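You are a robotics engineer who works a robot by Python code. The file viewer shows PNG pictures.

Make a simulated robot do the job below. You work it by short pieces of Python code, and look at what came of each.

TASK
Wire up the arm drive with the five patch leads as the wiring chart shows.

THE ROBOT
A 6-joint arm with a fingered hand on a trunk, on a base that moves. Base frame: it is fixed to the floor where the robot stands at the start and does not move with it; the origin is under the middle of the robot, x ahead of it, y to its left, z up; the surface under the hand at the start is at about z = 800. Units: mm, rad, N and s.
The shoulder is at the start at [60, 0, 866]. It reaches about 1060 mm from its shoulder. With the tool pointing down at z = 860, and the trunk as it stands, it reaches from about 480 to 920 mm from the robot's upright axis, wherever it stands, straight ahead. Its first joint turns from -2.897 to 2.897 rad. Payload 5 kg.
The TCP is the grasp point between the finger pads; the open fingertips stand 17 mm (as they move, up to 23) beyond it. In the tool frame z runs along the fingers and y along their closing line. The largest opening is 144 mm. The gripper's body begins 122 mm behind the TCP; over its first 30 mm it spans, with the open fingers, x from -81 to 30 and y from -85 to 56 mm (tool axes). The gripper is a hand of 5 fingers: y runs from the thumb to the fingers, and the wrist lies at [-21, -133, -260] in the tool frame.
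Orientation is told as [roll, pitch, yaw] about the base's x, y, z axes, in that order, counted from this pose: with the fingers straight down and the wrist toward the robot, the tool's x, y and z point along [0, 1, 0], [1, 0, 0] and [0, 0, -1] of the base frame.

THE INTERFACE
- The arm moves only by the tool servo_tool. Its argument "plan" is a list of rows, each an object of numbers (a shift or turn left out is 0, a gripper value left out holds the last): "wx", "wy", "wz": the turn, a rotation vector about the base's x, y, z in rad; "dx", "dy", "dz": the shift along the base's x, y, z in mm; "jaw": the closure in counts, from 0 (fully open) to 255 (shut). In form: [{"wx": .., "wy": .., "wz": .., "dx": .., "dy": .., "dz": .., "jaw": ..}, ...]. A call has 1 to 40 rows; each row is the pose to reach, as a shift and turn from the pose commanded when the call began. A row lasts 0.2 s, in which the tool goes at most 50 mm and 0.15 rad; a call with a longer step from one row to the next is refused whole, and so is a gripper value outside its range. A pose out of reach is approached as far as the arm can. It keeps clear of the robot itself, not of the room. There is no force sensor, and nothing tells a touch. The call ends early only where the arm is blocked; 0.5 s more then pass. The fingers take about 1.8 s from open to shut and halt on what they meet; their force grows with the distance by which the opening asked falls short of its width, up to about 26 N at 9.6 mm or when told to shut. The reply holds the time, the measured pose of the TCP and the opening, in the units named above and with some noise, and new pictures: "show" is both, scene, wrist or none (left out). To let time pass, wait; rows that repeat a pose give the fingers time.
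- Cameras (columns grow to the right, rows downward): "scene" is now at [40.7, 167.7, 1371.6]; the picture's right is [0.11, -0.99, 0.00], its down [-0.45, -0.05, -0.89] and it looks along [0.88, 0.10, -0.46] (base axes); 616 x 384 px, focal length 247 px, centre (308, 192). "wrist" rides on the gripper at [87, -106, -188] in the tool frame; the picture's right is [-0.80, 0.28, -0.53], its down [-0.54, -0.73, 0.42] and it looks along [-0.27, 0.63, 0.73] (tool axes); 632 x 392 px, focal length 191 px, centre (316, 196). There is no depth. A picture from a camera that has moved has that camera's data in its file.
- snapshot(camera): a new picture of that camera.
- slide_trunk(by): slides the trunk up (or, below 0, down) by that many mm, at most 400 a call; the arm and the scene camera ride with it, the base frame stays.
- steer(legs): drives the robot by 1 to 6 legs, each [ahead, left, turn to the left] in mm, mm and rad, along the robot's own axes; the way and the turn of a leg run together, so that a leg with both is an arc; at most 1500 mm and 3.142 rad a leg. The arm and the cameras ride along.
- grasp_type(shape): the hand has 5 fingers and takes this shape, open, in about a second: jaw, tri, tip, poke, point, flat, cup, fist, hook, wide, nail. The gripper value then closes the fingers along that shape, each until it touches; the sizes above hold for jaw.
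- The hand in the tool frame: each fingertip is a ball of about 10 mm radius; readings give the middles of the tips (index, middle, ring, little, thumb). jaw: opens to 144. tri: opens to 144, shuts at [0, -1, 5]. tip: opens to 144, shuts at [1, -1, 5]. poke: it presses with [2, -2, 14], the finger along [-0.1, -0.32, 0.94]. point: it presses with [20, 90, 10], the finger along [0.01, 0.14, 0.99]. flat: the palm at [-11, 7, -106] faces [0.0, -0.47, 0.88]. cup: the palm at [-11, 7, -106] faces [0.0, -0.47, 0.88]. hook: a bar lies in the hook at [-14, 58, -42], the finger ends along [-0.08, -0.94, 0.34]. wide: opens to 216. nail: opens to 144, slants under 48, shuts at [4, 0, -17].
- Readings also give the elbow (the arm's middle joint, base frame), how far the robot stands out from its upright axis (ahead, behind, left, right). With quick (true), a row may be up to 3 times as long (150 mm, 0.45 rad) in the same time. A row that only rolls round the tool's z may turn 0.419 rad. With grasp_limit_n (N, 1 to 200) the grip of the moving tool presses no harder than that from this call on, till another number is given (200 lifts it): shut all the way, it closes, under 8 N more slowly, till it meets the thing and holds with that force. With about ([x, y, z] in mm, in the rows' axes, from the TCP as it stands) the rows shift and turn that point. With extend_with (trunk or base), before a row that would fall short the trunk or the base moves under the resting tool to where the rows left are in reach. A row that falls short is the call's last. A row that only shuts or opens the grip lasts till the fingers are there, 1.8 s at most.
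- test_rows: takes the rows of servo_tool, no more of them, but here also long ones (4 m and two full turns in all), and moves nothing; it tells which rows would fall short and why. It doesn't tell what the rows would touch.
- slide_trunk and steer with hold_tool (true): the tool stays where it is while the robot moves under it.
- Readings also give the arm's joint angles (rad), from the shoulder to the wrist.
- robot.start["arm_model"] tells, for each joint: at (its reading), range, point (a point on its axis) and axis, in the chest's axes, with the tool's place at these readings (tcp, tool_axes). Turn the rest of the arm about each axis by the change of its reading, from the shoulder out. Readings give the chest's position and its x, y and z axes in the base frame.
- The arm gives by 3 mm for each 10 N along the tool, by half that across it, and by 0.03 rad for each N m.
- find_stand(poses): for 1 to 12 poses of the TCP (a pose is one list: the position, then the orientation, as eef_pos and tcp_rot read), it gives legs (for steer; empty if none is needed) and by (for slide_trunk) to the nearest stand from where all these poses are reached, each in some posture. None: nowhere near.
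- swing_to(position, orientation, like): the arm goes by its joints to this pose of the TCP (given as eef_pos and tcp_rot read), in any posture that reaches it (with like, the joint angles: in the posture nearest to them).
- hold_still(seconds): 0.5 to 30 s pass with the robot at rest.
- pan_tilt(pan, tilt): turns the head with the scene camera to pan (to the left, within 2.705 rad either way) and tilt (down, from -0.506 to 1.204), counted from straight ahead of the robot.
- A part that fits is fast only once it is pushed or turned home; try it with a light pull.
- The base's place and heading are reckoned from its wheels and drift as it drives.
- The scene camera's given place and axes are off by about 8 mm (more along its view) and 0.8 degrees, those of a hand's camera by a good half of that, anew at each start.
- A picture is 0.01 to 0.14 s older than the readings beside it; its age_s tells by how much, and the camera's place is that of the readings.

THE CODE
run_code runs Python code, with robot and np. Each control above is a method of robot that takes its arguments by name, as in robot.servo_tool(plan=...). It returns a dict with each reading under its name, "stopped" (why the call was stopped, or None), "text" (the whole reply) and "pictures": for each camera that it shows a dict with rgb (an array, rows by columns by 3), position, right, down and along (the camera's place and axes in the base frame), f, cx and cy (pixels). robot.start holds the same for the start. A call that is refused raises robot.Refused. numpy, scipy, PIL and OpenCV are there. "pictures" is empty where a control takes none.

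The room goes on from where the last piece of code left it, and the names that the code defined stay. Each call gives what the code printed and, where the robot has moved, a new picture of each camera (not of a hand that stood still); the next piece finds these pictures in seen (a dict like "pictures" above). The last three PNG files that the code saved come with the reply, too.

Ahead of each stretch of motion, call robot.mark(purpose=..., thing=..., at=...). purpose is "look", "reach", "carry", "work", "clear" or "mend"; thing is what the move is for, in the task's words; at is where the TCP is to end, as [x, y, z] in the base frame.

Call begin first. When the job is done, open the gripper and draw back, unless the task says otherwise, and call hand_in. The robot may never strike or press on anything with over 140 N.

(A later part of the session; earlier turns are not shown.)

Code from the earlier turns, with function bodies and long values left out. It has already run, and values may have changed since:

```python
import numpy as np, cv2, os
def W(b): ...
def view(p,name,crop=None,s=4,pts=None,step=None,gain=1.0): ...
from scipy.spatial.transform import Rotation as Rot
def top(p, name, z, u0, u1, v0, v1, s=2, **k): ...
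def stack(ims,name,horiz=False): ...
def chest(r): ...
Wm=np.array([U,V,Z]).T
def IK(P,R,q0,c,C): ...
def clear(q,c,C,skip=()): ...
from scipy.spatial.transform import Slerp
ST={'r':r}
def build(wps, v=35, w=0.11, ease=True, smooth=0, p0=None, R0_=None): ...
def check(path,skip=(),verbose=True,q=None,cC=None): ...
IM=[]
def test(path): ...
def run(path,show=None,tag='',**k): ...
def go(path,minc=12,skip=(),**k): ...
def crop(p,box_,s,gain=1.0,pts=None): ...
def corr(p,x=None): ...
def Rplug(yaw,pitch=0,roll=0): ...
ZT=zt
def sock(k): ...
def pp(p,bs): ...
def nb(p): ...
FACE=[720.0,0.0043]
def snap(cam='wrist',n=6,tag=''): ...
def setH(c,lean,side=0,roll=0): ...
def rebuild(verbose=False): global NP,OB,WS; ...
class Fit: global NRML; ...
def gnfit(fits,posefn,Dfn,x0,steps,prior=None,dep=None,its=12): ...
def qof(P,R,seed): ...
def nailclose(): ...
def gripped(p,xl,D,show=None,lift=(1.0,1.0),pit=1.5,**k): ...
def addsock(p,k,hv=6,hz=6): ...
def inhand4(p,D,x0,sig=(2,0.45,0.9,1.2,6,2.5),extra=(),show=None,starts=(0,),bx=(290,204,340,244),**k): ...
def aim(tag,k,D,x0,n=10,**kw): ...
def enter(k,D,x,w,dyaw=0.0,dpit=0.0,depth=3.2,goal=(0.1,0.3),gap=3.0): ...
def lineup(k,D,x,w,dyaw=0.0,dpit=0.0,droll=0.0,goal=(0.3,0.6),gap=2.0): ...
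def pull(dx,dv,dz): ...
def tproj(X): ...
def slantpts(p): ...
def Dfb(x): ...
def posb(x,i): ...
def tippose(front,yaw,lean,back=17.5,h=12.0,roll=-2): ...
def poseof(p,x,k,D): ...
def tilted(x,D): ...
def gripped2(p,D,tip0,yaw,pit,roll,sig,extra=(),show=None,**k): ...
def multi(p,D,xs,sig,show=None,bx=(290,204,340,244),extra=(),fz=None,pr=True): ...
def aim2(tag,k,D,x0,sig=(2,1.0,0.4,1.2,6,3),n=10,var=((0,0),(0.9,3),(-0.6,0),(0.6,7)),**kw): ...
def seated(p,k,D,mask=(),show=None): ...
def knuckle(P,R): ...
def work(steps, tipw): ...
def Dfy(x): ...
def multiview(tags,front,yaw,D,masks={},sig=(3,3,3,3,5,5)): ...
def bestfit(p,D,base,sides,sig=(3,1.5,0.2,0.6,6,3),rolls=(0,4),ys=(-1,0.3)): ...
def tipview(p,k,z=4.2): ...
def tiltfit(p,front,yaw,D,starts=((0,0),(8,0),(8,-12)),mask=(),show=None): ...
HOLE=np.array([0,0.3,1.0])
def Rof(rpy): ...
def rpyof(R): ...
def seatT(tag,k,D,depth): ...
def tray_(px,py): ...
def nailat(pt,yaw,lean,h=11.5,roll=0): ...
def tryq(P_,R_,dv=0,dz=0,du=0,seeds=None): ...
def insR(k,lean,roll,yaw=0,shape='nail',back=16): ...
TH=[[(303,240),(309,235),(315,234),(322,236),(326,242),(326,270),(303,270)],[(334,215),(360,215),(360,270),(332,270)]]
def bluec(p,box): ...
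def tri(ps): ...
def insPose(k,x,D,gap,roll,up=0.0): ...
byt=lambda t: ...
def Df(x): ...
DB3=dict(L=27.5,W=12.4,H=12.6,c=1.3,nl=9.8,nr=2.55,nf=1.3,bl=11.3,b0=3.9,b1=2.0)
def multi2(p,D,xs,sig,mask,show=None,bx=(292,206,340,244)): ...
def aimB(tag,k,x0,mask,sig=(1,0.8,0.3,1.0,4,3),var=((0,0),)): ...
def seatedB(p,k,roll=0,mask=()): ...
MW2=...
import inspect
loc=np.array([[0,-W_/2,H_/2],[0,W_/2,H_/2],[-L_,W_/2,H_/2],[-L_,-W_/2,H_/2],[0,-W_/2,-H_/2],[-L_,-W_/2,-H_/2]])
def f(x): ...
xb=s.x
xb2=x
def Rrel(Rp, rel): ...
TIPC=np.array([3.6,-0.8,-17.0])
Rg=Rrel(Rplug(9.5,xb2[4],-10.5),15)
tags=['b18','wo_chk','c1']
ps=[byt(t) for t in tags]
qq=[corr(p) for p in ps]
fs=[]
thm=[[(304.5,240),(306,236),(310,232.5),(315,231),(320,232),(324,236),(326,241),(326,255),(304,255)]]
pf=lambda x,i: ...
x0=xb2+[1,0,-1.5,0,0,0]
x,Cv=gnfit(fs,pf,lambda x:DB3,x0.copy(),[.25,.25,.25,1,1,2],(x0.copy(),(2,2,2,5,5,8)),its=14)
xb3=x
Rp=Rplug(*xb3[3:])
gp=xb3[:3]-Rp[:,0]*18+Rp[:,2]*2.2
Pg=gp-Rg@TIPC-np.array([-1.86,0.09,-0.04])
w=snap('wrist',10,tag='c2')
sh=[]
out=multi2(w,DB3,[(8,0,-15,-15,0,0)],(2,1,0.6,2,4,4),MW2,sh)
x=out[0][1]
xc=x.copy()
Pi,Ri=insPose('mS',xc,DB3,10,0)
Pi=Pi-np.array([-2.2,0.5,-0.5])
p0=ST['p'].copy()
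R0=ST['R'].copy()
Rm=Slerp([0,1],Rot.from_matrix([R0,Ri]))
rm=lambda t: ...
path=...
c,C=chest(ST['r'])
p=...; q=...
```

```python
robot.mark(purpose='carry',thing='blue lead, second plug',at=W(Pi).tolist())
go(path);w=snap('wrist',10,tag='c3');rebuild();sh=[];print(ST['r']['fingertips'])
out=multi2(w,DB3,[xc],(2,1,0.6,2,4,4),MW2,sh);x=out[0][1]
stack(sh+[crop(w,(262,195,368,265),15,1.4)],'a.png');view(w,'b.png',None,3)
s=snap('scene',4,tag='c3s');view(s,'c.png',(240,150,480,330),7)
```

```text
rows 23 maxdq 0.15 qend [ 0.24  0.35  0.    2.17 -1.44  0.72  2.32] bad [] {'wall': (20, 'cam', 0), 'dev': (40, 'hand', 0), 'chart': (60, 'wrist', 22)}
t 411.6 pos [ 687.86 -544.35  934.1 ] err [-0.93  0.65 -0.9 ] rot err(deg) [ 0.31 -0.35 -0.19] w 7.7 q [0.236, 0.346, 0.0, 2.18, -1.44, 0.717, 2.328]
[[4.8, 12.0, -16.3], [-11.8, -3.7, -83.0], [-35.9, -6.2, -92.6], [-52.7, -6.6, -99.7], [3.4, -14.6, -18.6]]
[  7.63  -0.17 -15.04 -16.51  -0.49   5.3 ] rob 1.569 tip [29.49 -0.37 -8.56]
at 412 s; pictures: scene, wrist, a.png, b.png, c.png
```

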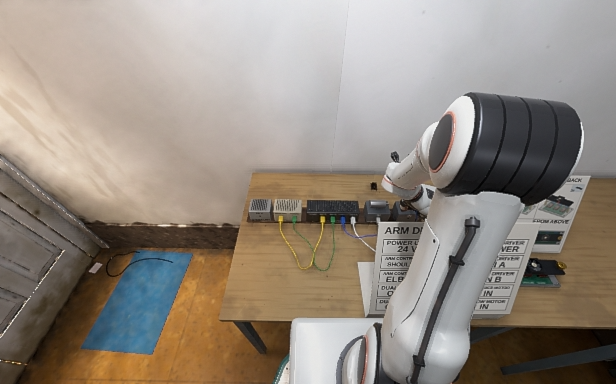

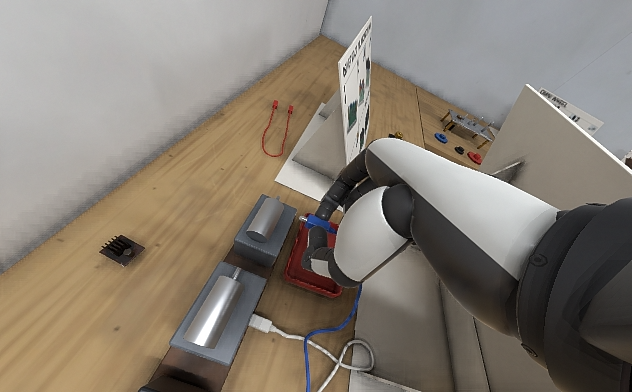

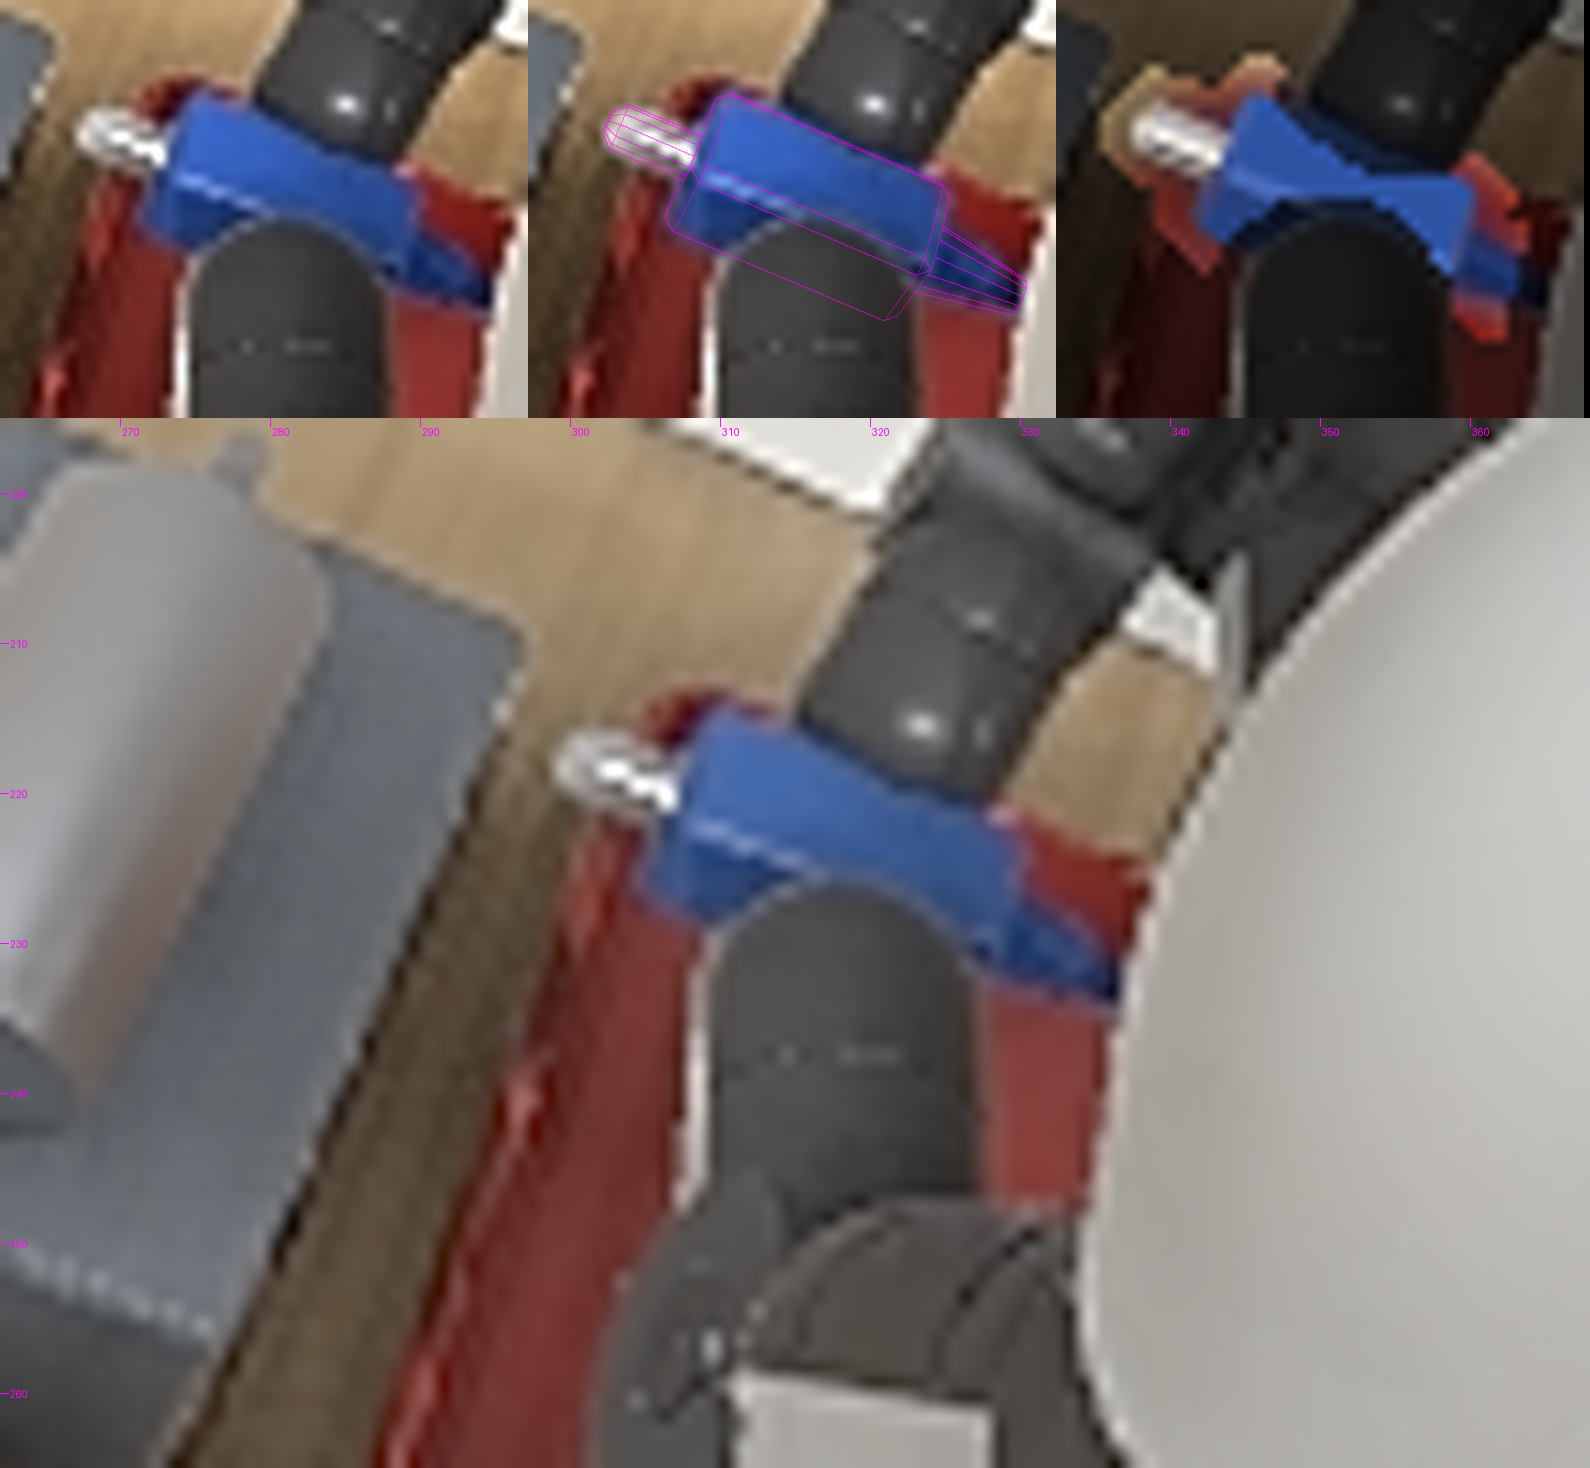

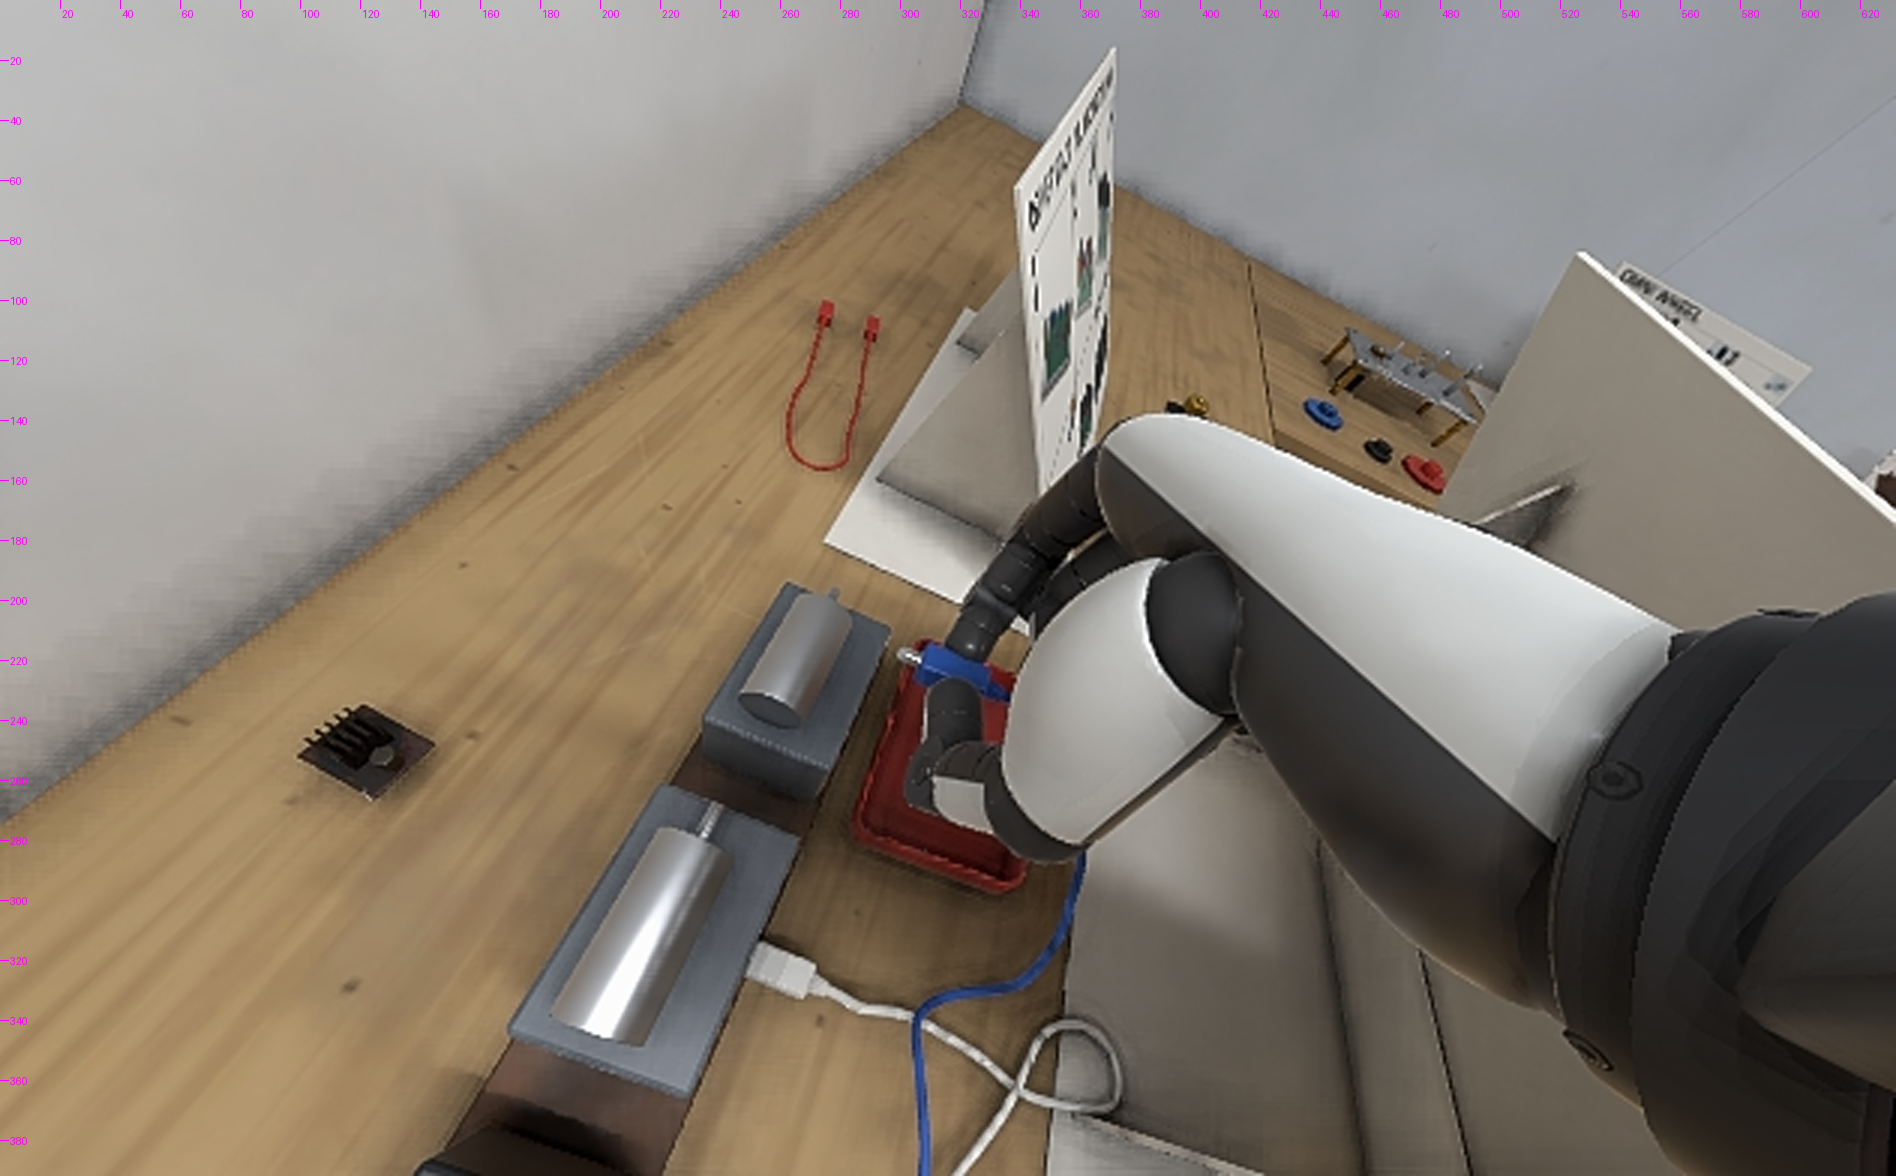

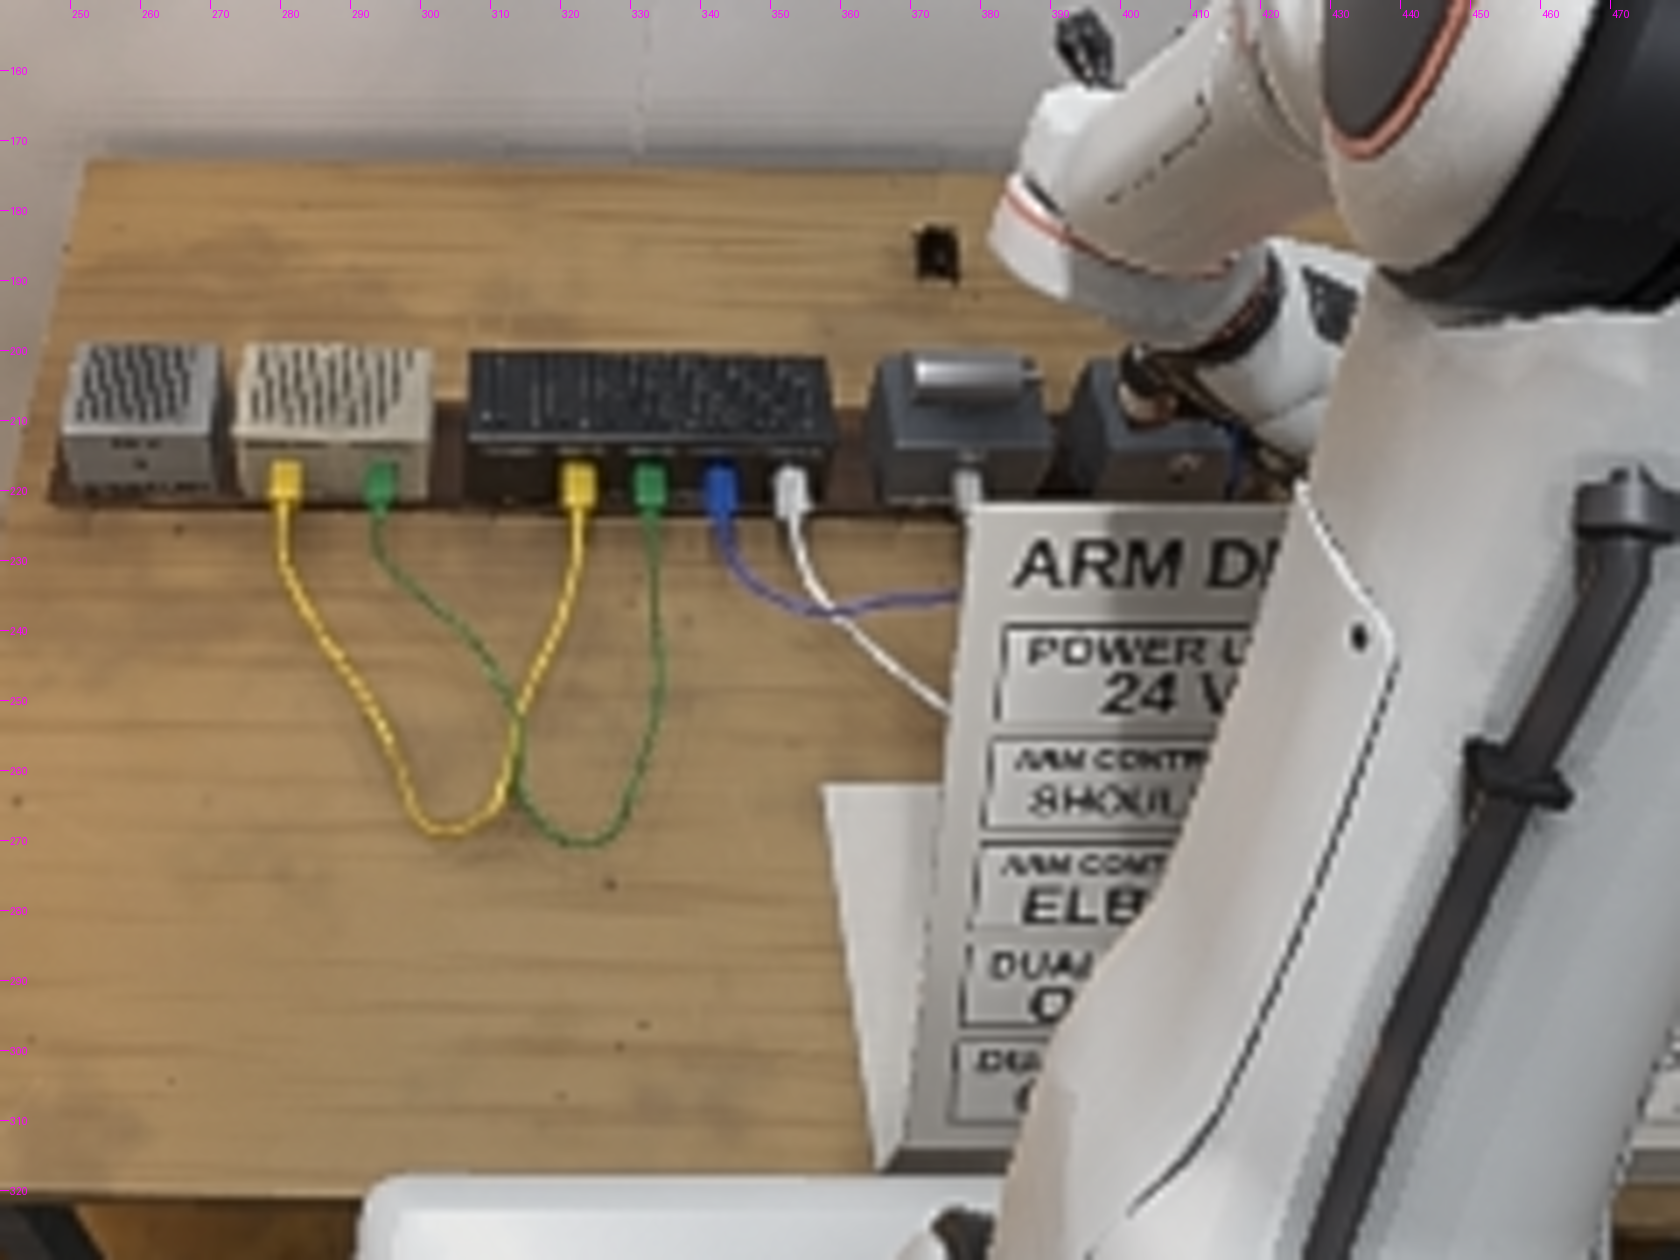

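```python
xc=(xc+x)/2
Pi,Ri=insPose('mS',xc,DB3,8,4);Pi=Pi-np.array([-2.0,0.5,-0.5])+[0,0.5,0];print(Pi)
path=build([(Pi+[-1,1,55],Ri,255,25),(Pi+[-0.5,0,15],Ri,255,14),(Pi,Ri,255,6)],smooth=1)
go(path,minc=10)
w,x=aimB('c4','mS',xc,MW2,sig=(1,0.8,0.3,1.5,3,3))
I1=top(byt('c3'),None,864,700,800,-380,-620,s=7,step=10,gain=1.2);I2=top(w,None,864,700,800,-380,-620,s=7,step=10,gain=1.2);stack([I1,I2],'b.png')
```

```text
[ 684.61 -559.98  826.53]
rows 10 maxdq 0.08 qend [ 0.31  0.6   0.    2.15 -1.78  0.56  2.79] bad [] {'chart': (19, 'fore', 9), 'motc': (44, 'hand', 7), 'chart2': (51, 'hand', 5), 'motE': (33, 'hand', 7), 'motS': (23, 'hand', 7), 'tray': (14, 'hand', 9)}
t 414.1 pos [ 681.85 -558.99  826.9 ] err [-2.76  0.99  0.37] rot err(deg) [-0.1  -0.01 -0.03] w 7.7 q [0.316, 0.597, 0.0, 2.155, -1.789, 0.559, 2.794]
rot [-0.09  0.06 -0.02] w 7.7 [4.8, 12.0, -16.3] [3.4, -14.6, -18.6]
[  8.14  -0.12 -14.96 -17.05  -1.28   5.7 ] rob 1.220 tip [29.93 -0.63 -8.27]
tip-sock [-6.96  2.04  0.92] yaw 0.0 up -0.9 roll 9.6 TCP-sock [-33.41   3.11 -15.33] lag [-1.56  1.59 -0.31]
at 414 s; pictures: scene, wrist, a.png, b.png
```

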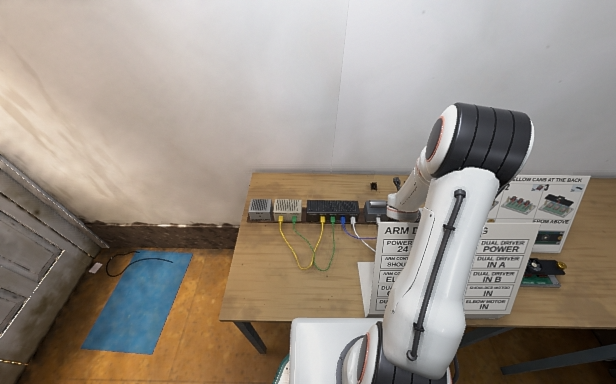

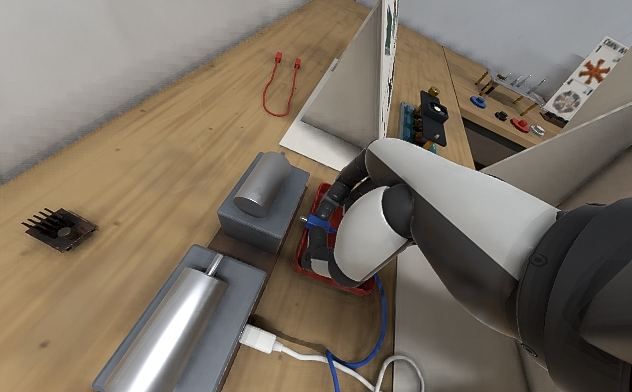

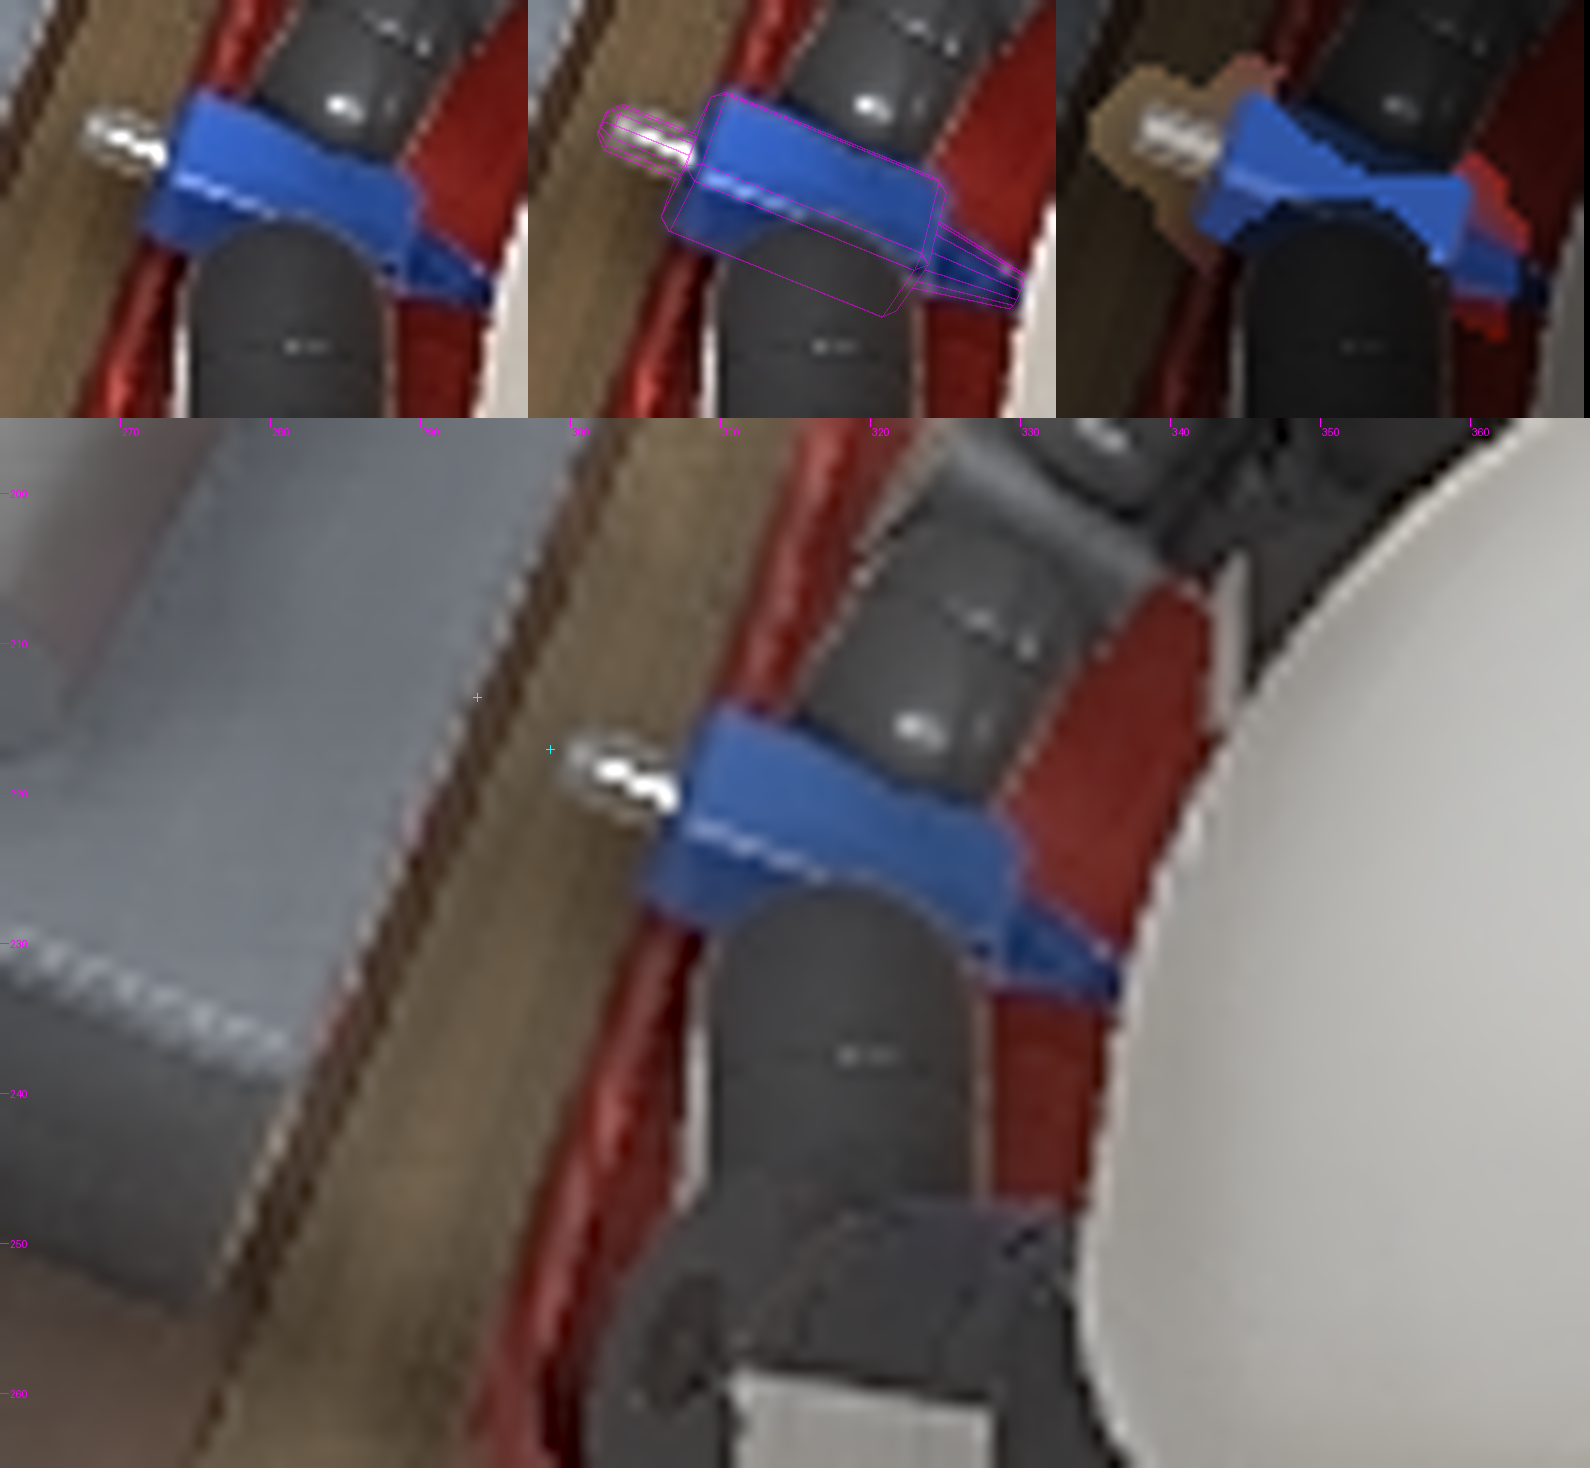

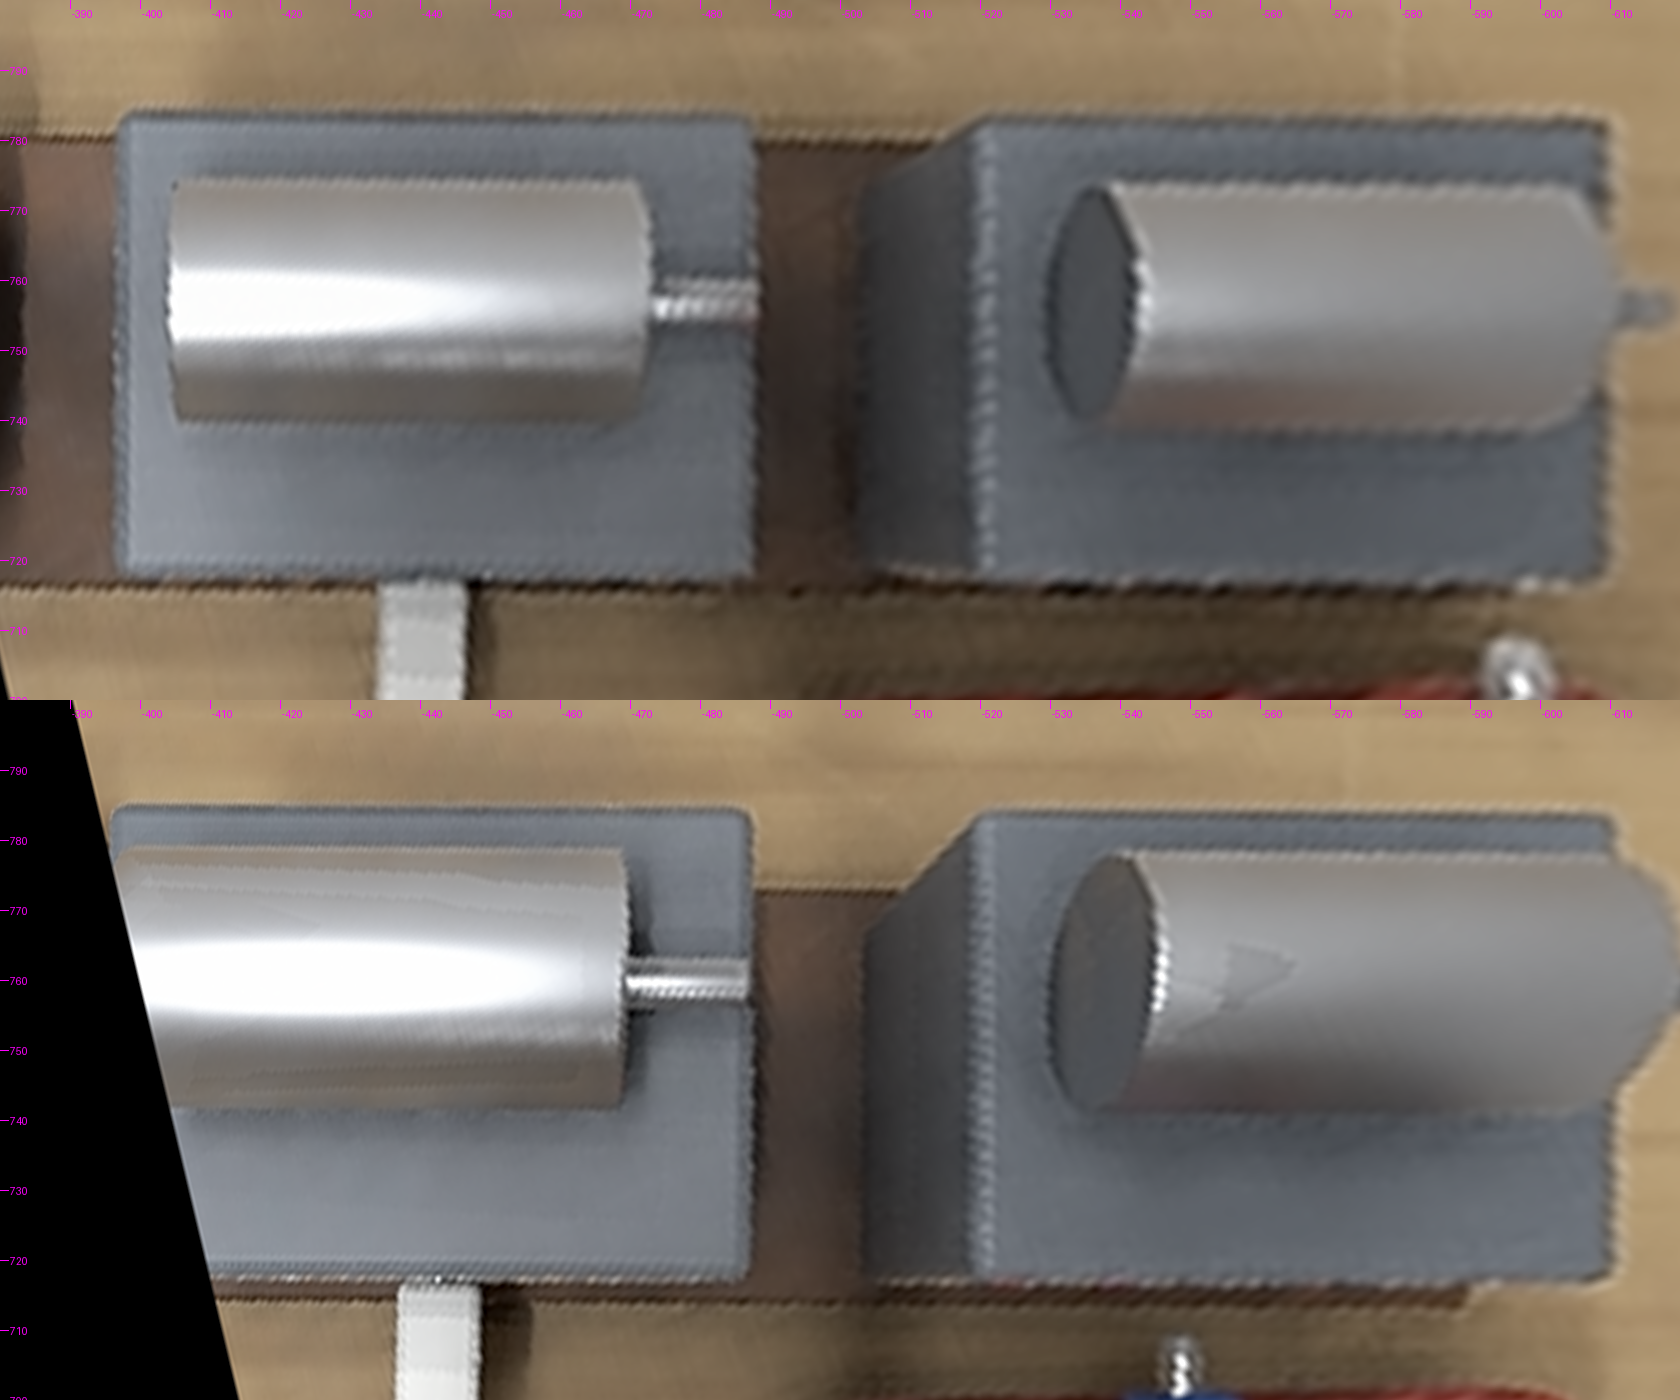

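```python
S=sock('mS');cand=[]
for p in IM:
    if p['cam']!='wrist': continue
    q=corr(p)
    if 'Pb' not in q: continue
    uv=pp(p,[S])[0];d=S-q['Pb']
    if 5<uv[0]<627 and 5<uv[1]<387 and d[0]>25 and (W(S)-q['position'])@q['along']>0: cand.append((d[0]/np.linalg.norm(d)**2*191,p['tag'],np.round(d),np.round(uv)))
cand.sort(key=lambda a:-a[0])
for a in cand[:14]: print(a)
I1=top(byt('c3'),None,870,705,790,-380,-620,s=7,step=10,gain=1.2);I2=top(byt('c4'),None,870,705,790,-380,-620,s=7,step=10,gain=1.2);stack([I1,I2],'b.png')
print(sock('mE'),S,FACE)
```

```text
(np.float64(0.17510177588816567), 'greenA_put', array([ 227., -411., -166.]), array([622., 364.]))
(np.float64(0.16897917161676668), 'set', array([ 285.,  -86., -483.]), array([348., 140.]))
(np.float64(0.16843437800343605), 'greenA_lift2', array([ 240., -422., -189.]), array([533., 269.]))
(np.float64(0.1651567349947983), 'greenA_hover2', array([ 267., -439., -212.]), array([517., 228.]))
(np.float64(0.16269790691063007), 'greenA_hover3', array([ 242., -424., -213.]), array([550., 353.]))
(np.float64(0.15505278358915875), 'greenA_grip3', array([ 239., -458., -166.]), array([510., 354.]))
(np.float64(0.15494717153197043), 'greenA_down3', array([ 239., -458., -166.]), array([511., 354.]))
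(np.float64(0.15252041553799825), 'set', array([ 235.,  -89., -481.]), array([338., 153.]))
(np.float64(0.1476246069908806), 'set', array([ 208.,  -89., -467.]), array([356., 137.]))
(np.float64(0.145857699746662), 'set', array([ 324., -234., -514.]), array([358., 192.]))
(np.float64(0.11275964231893754), 'driver', array([ 106., -375., -167.]), array([344., 253.]))
(np.float64(0.1120523168748777), 'driver2', array([ 105., -375., -166.]), array([345., 253.]))
(np.float64(0.09588083568547832), 'lift', array([ 242., -416., -501.]), array([383., 231.]))
(np.float64(0.06666178716854951), 'test', array([ 144., -416., -469.]), array([398., 235.]))
[ 717.22 -441.6   841.55] [ 716.45 -561.5   841.55] [np.float64(720.0498456118069), np.float64(0.006403801816609957)]
at 414 s; pictures: b.png
```

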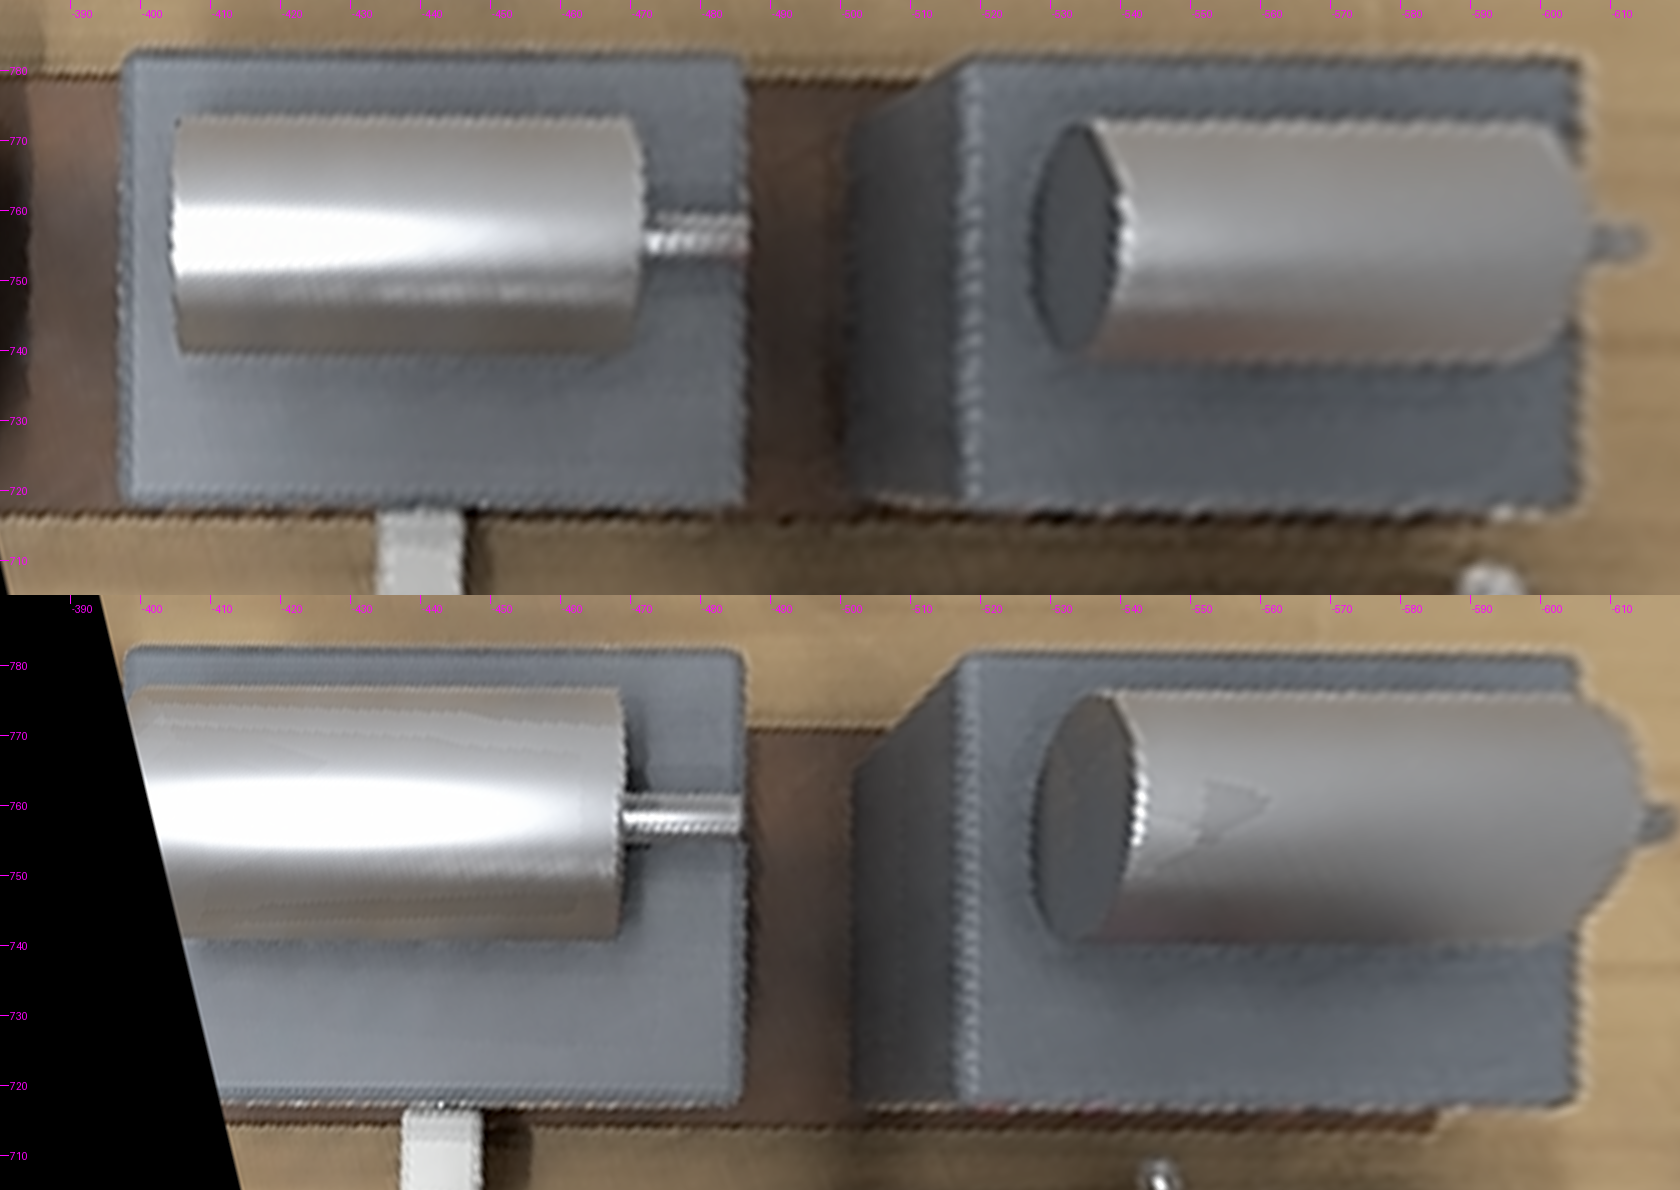

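```python
robot.mark(purpose='work',thing='blue plug into SHOULDER MOTOR IN',at=W(ST['p']+[17,0,0]).tolist())
w=byt('c4');xm=x*0.5+xc*0.5;print(poseof(w,xm,'mS',DB3))
lineup('mS',DB3,xm,w,dpit=0.5,goal=(0.6,1.2),gap=2.5)
w,x=aimB('c5','mS',xm,MW2,sig=(1,0.8,0.3,1.0,3,3))
```

```text
tip-sock [-7.25  2.    1.04] yaw -0.2 up -0.5 roll 9.0 TCP-sock [-33.41   3.11 -15.33] lag [-1.56  1.59 -0.31]
t 415.0 pos [ 687.43 -561.47  826.8 ] err [-2.07 -0.1   0.34] rot err(deg) [0.   0.09 0.  ] w 7.7 q [0.319, 0.602, 0.0, 2.143, -1.792, 0.555, 2.8]
rot [-0.1   0.1  -0.05] w 7.7 [4.8, 12.0, -16.3] [3.4, -14.6, -18.6]
[  7.8   -0.22 -14.99 -16.81  -0.97   6.12] rob 1.222 tip [29.62 -0.61 -8.39]
tip-sock [-2.34 -0.15  1.46] yaw -0.3 up -0.2 roll 10.0 TCP-sock [-28.33   0.96 -15.02] lag [-1.37  0.82  0.07]
at 415 s; pictures: scene, wrist, a.png
```

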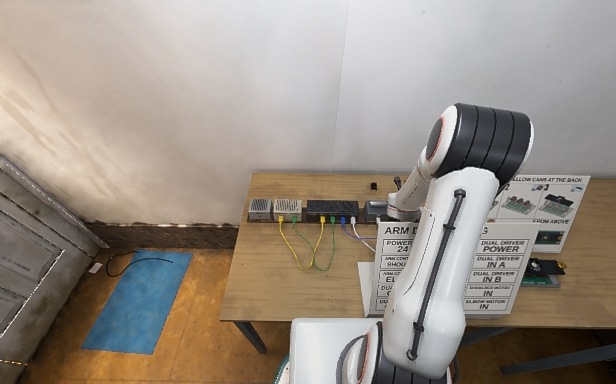

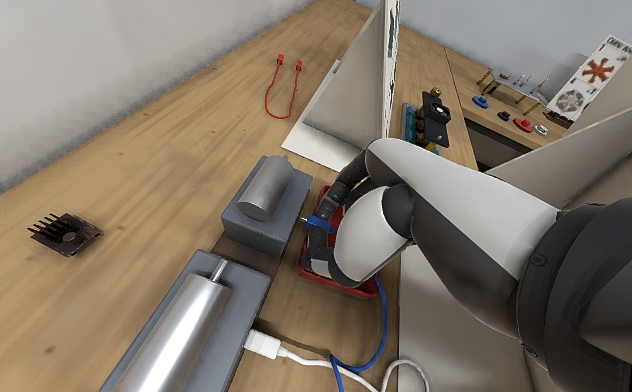

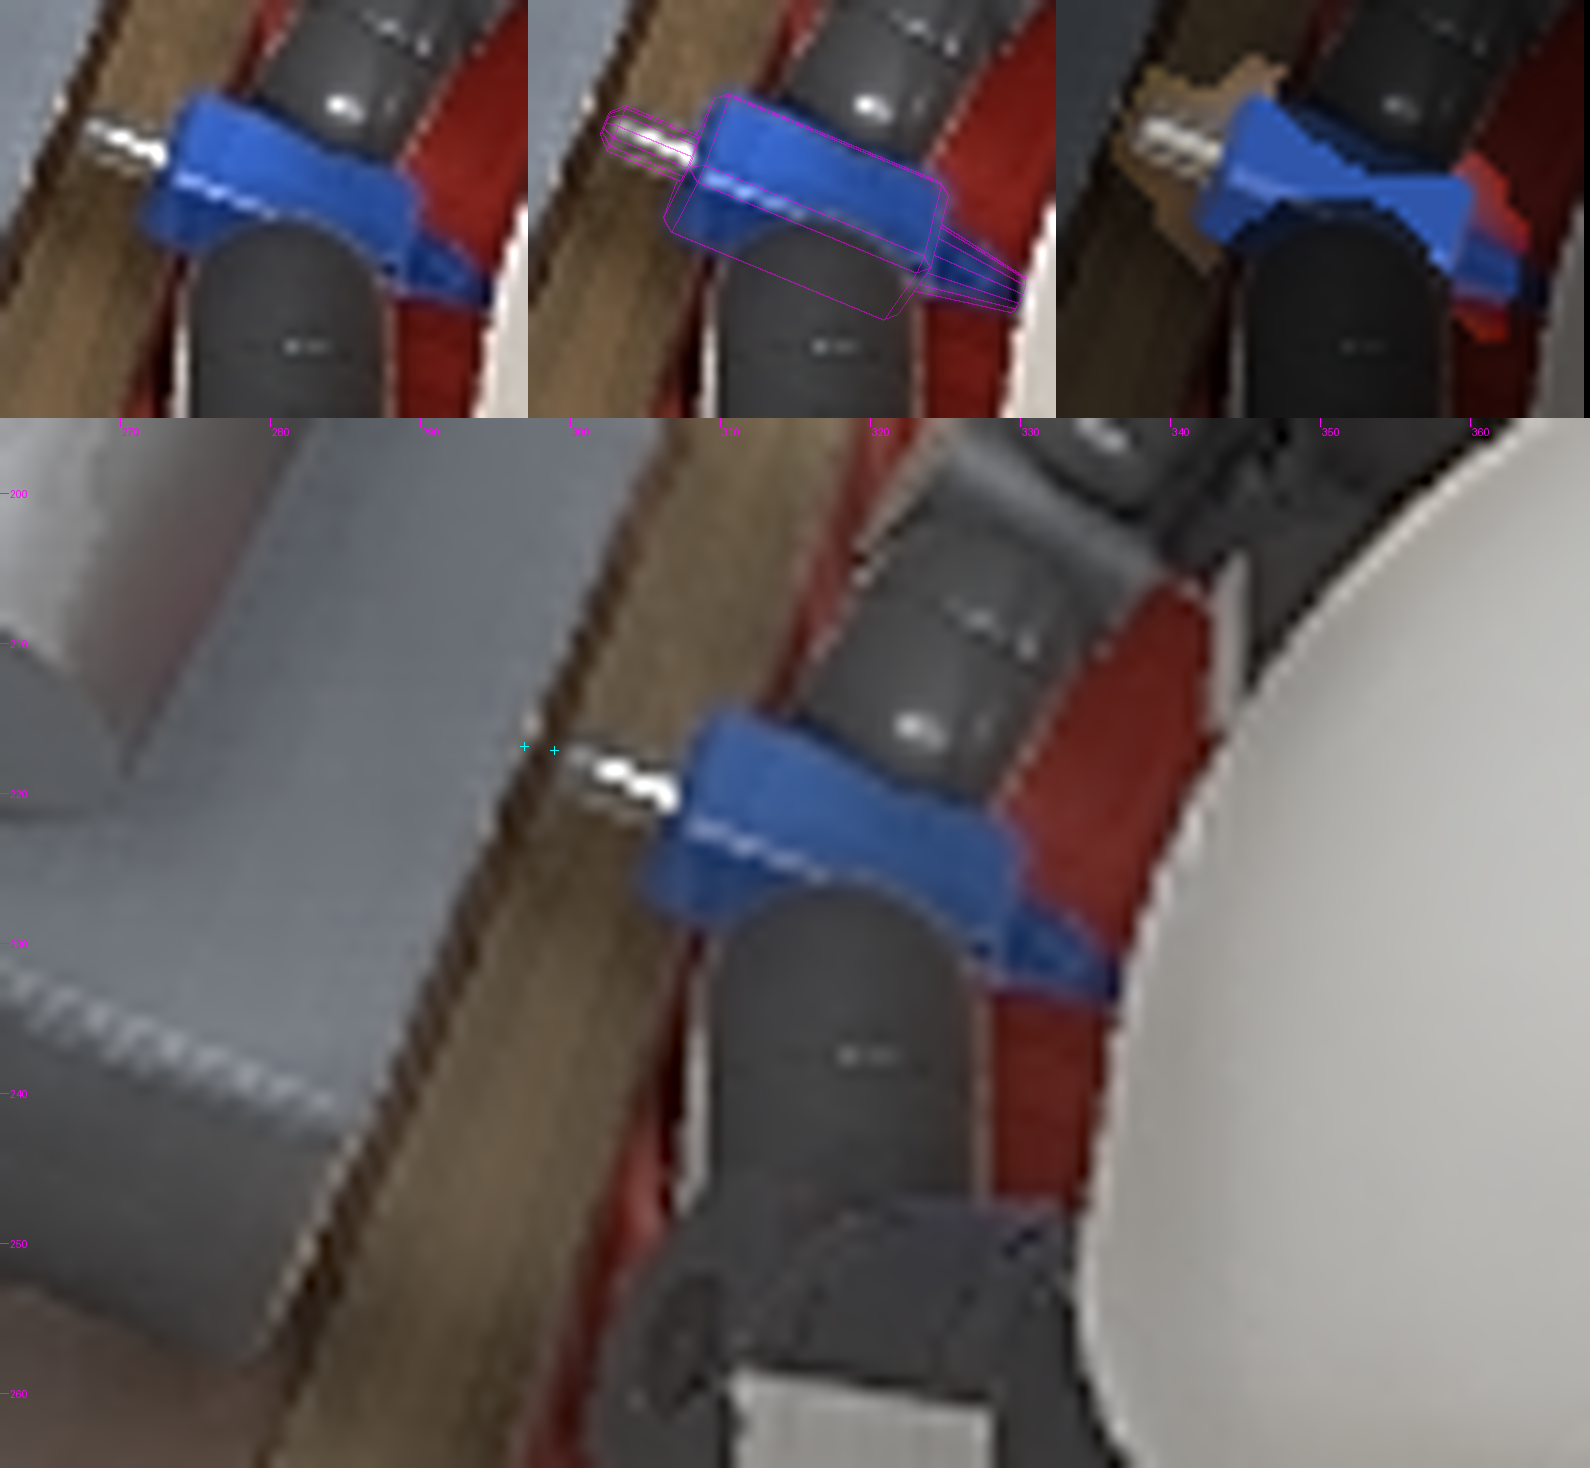

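```python
work([(0.6,0.9,-0.2,0,0,0),(1.6,1.0,-0.2,0,0,0),(3,0.9,-0.2,0,0,0),(4.5,0.9,-0.2,0,0,0),(6,0.9,-0.2,0,0,0)],sock('mS')+HOLE)
w,x=aimB('c6','mS',x,MW2,sig=(1,0.8,0.3,1.0,3,3))
```

```text
t 416.3 pos [ 693.02 -559.84  824.4 ] err [-2.48  0.62 -1.86] rot err(deg) [ 0.12  0.14 -0.11] w 7.7 q [0.314, 0.613, 0.0, 2.129, -1.775, 0.557, 2.786]
rot [-0.01  0.16 -0.14] w 7.7 [4.8, 12.0, -16.3] [3.4, -14.6, -18.6]
[  7.75  -0.23 -14.97 -17.02  -1.67   7.01] rob 1.148 tip [29.54 -0.9  -8.3 ]
tip-sock [1.91 0.65 0.33] yaw 0.3 up -0.4 roll 11.0 TCP-sock [-24.04   1.52 -16.03] lag [-3.08  0.49 -0.73]
at 416 s; pictures: scene, wrist, a.png
```

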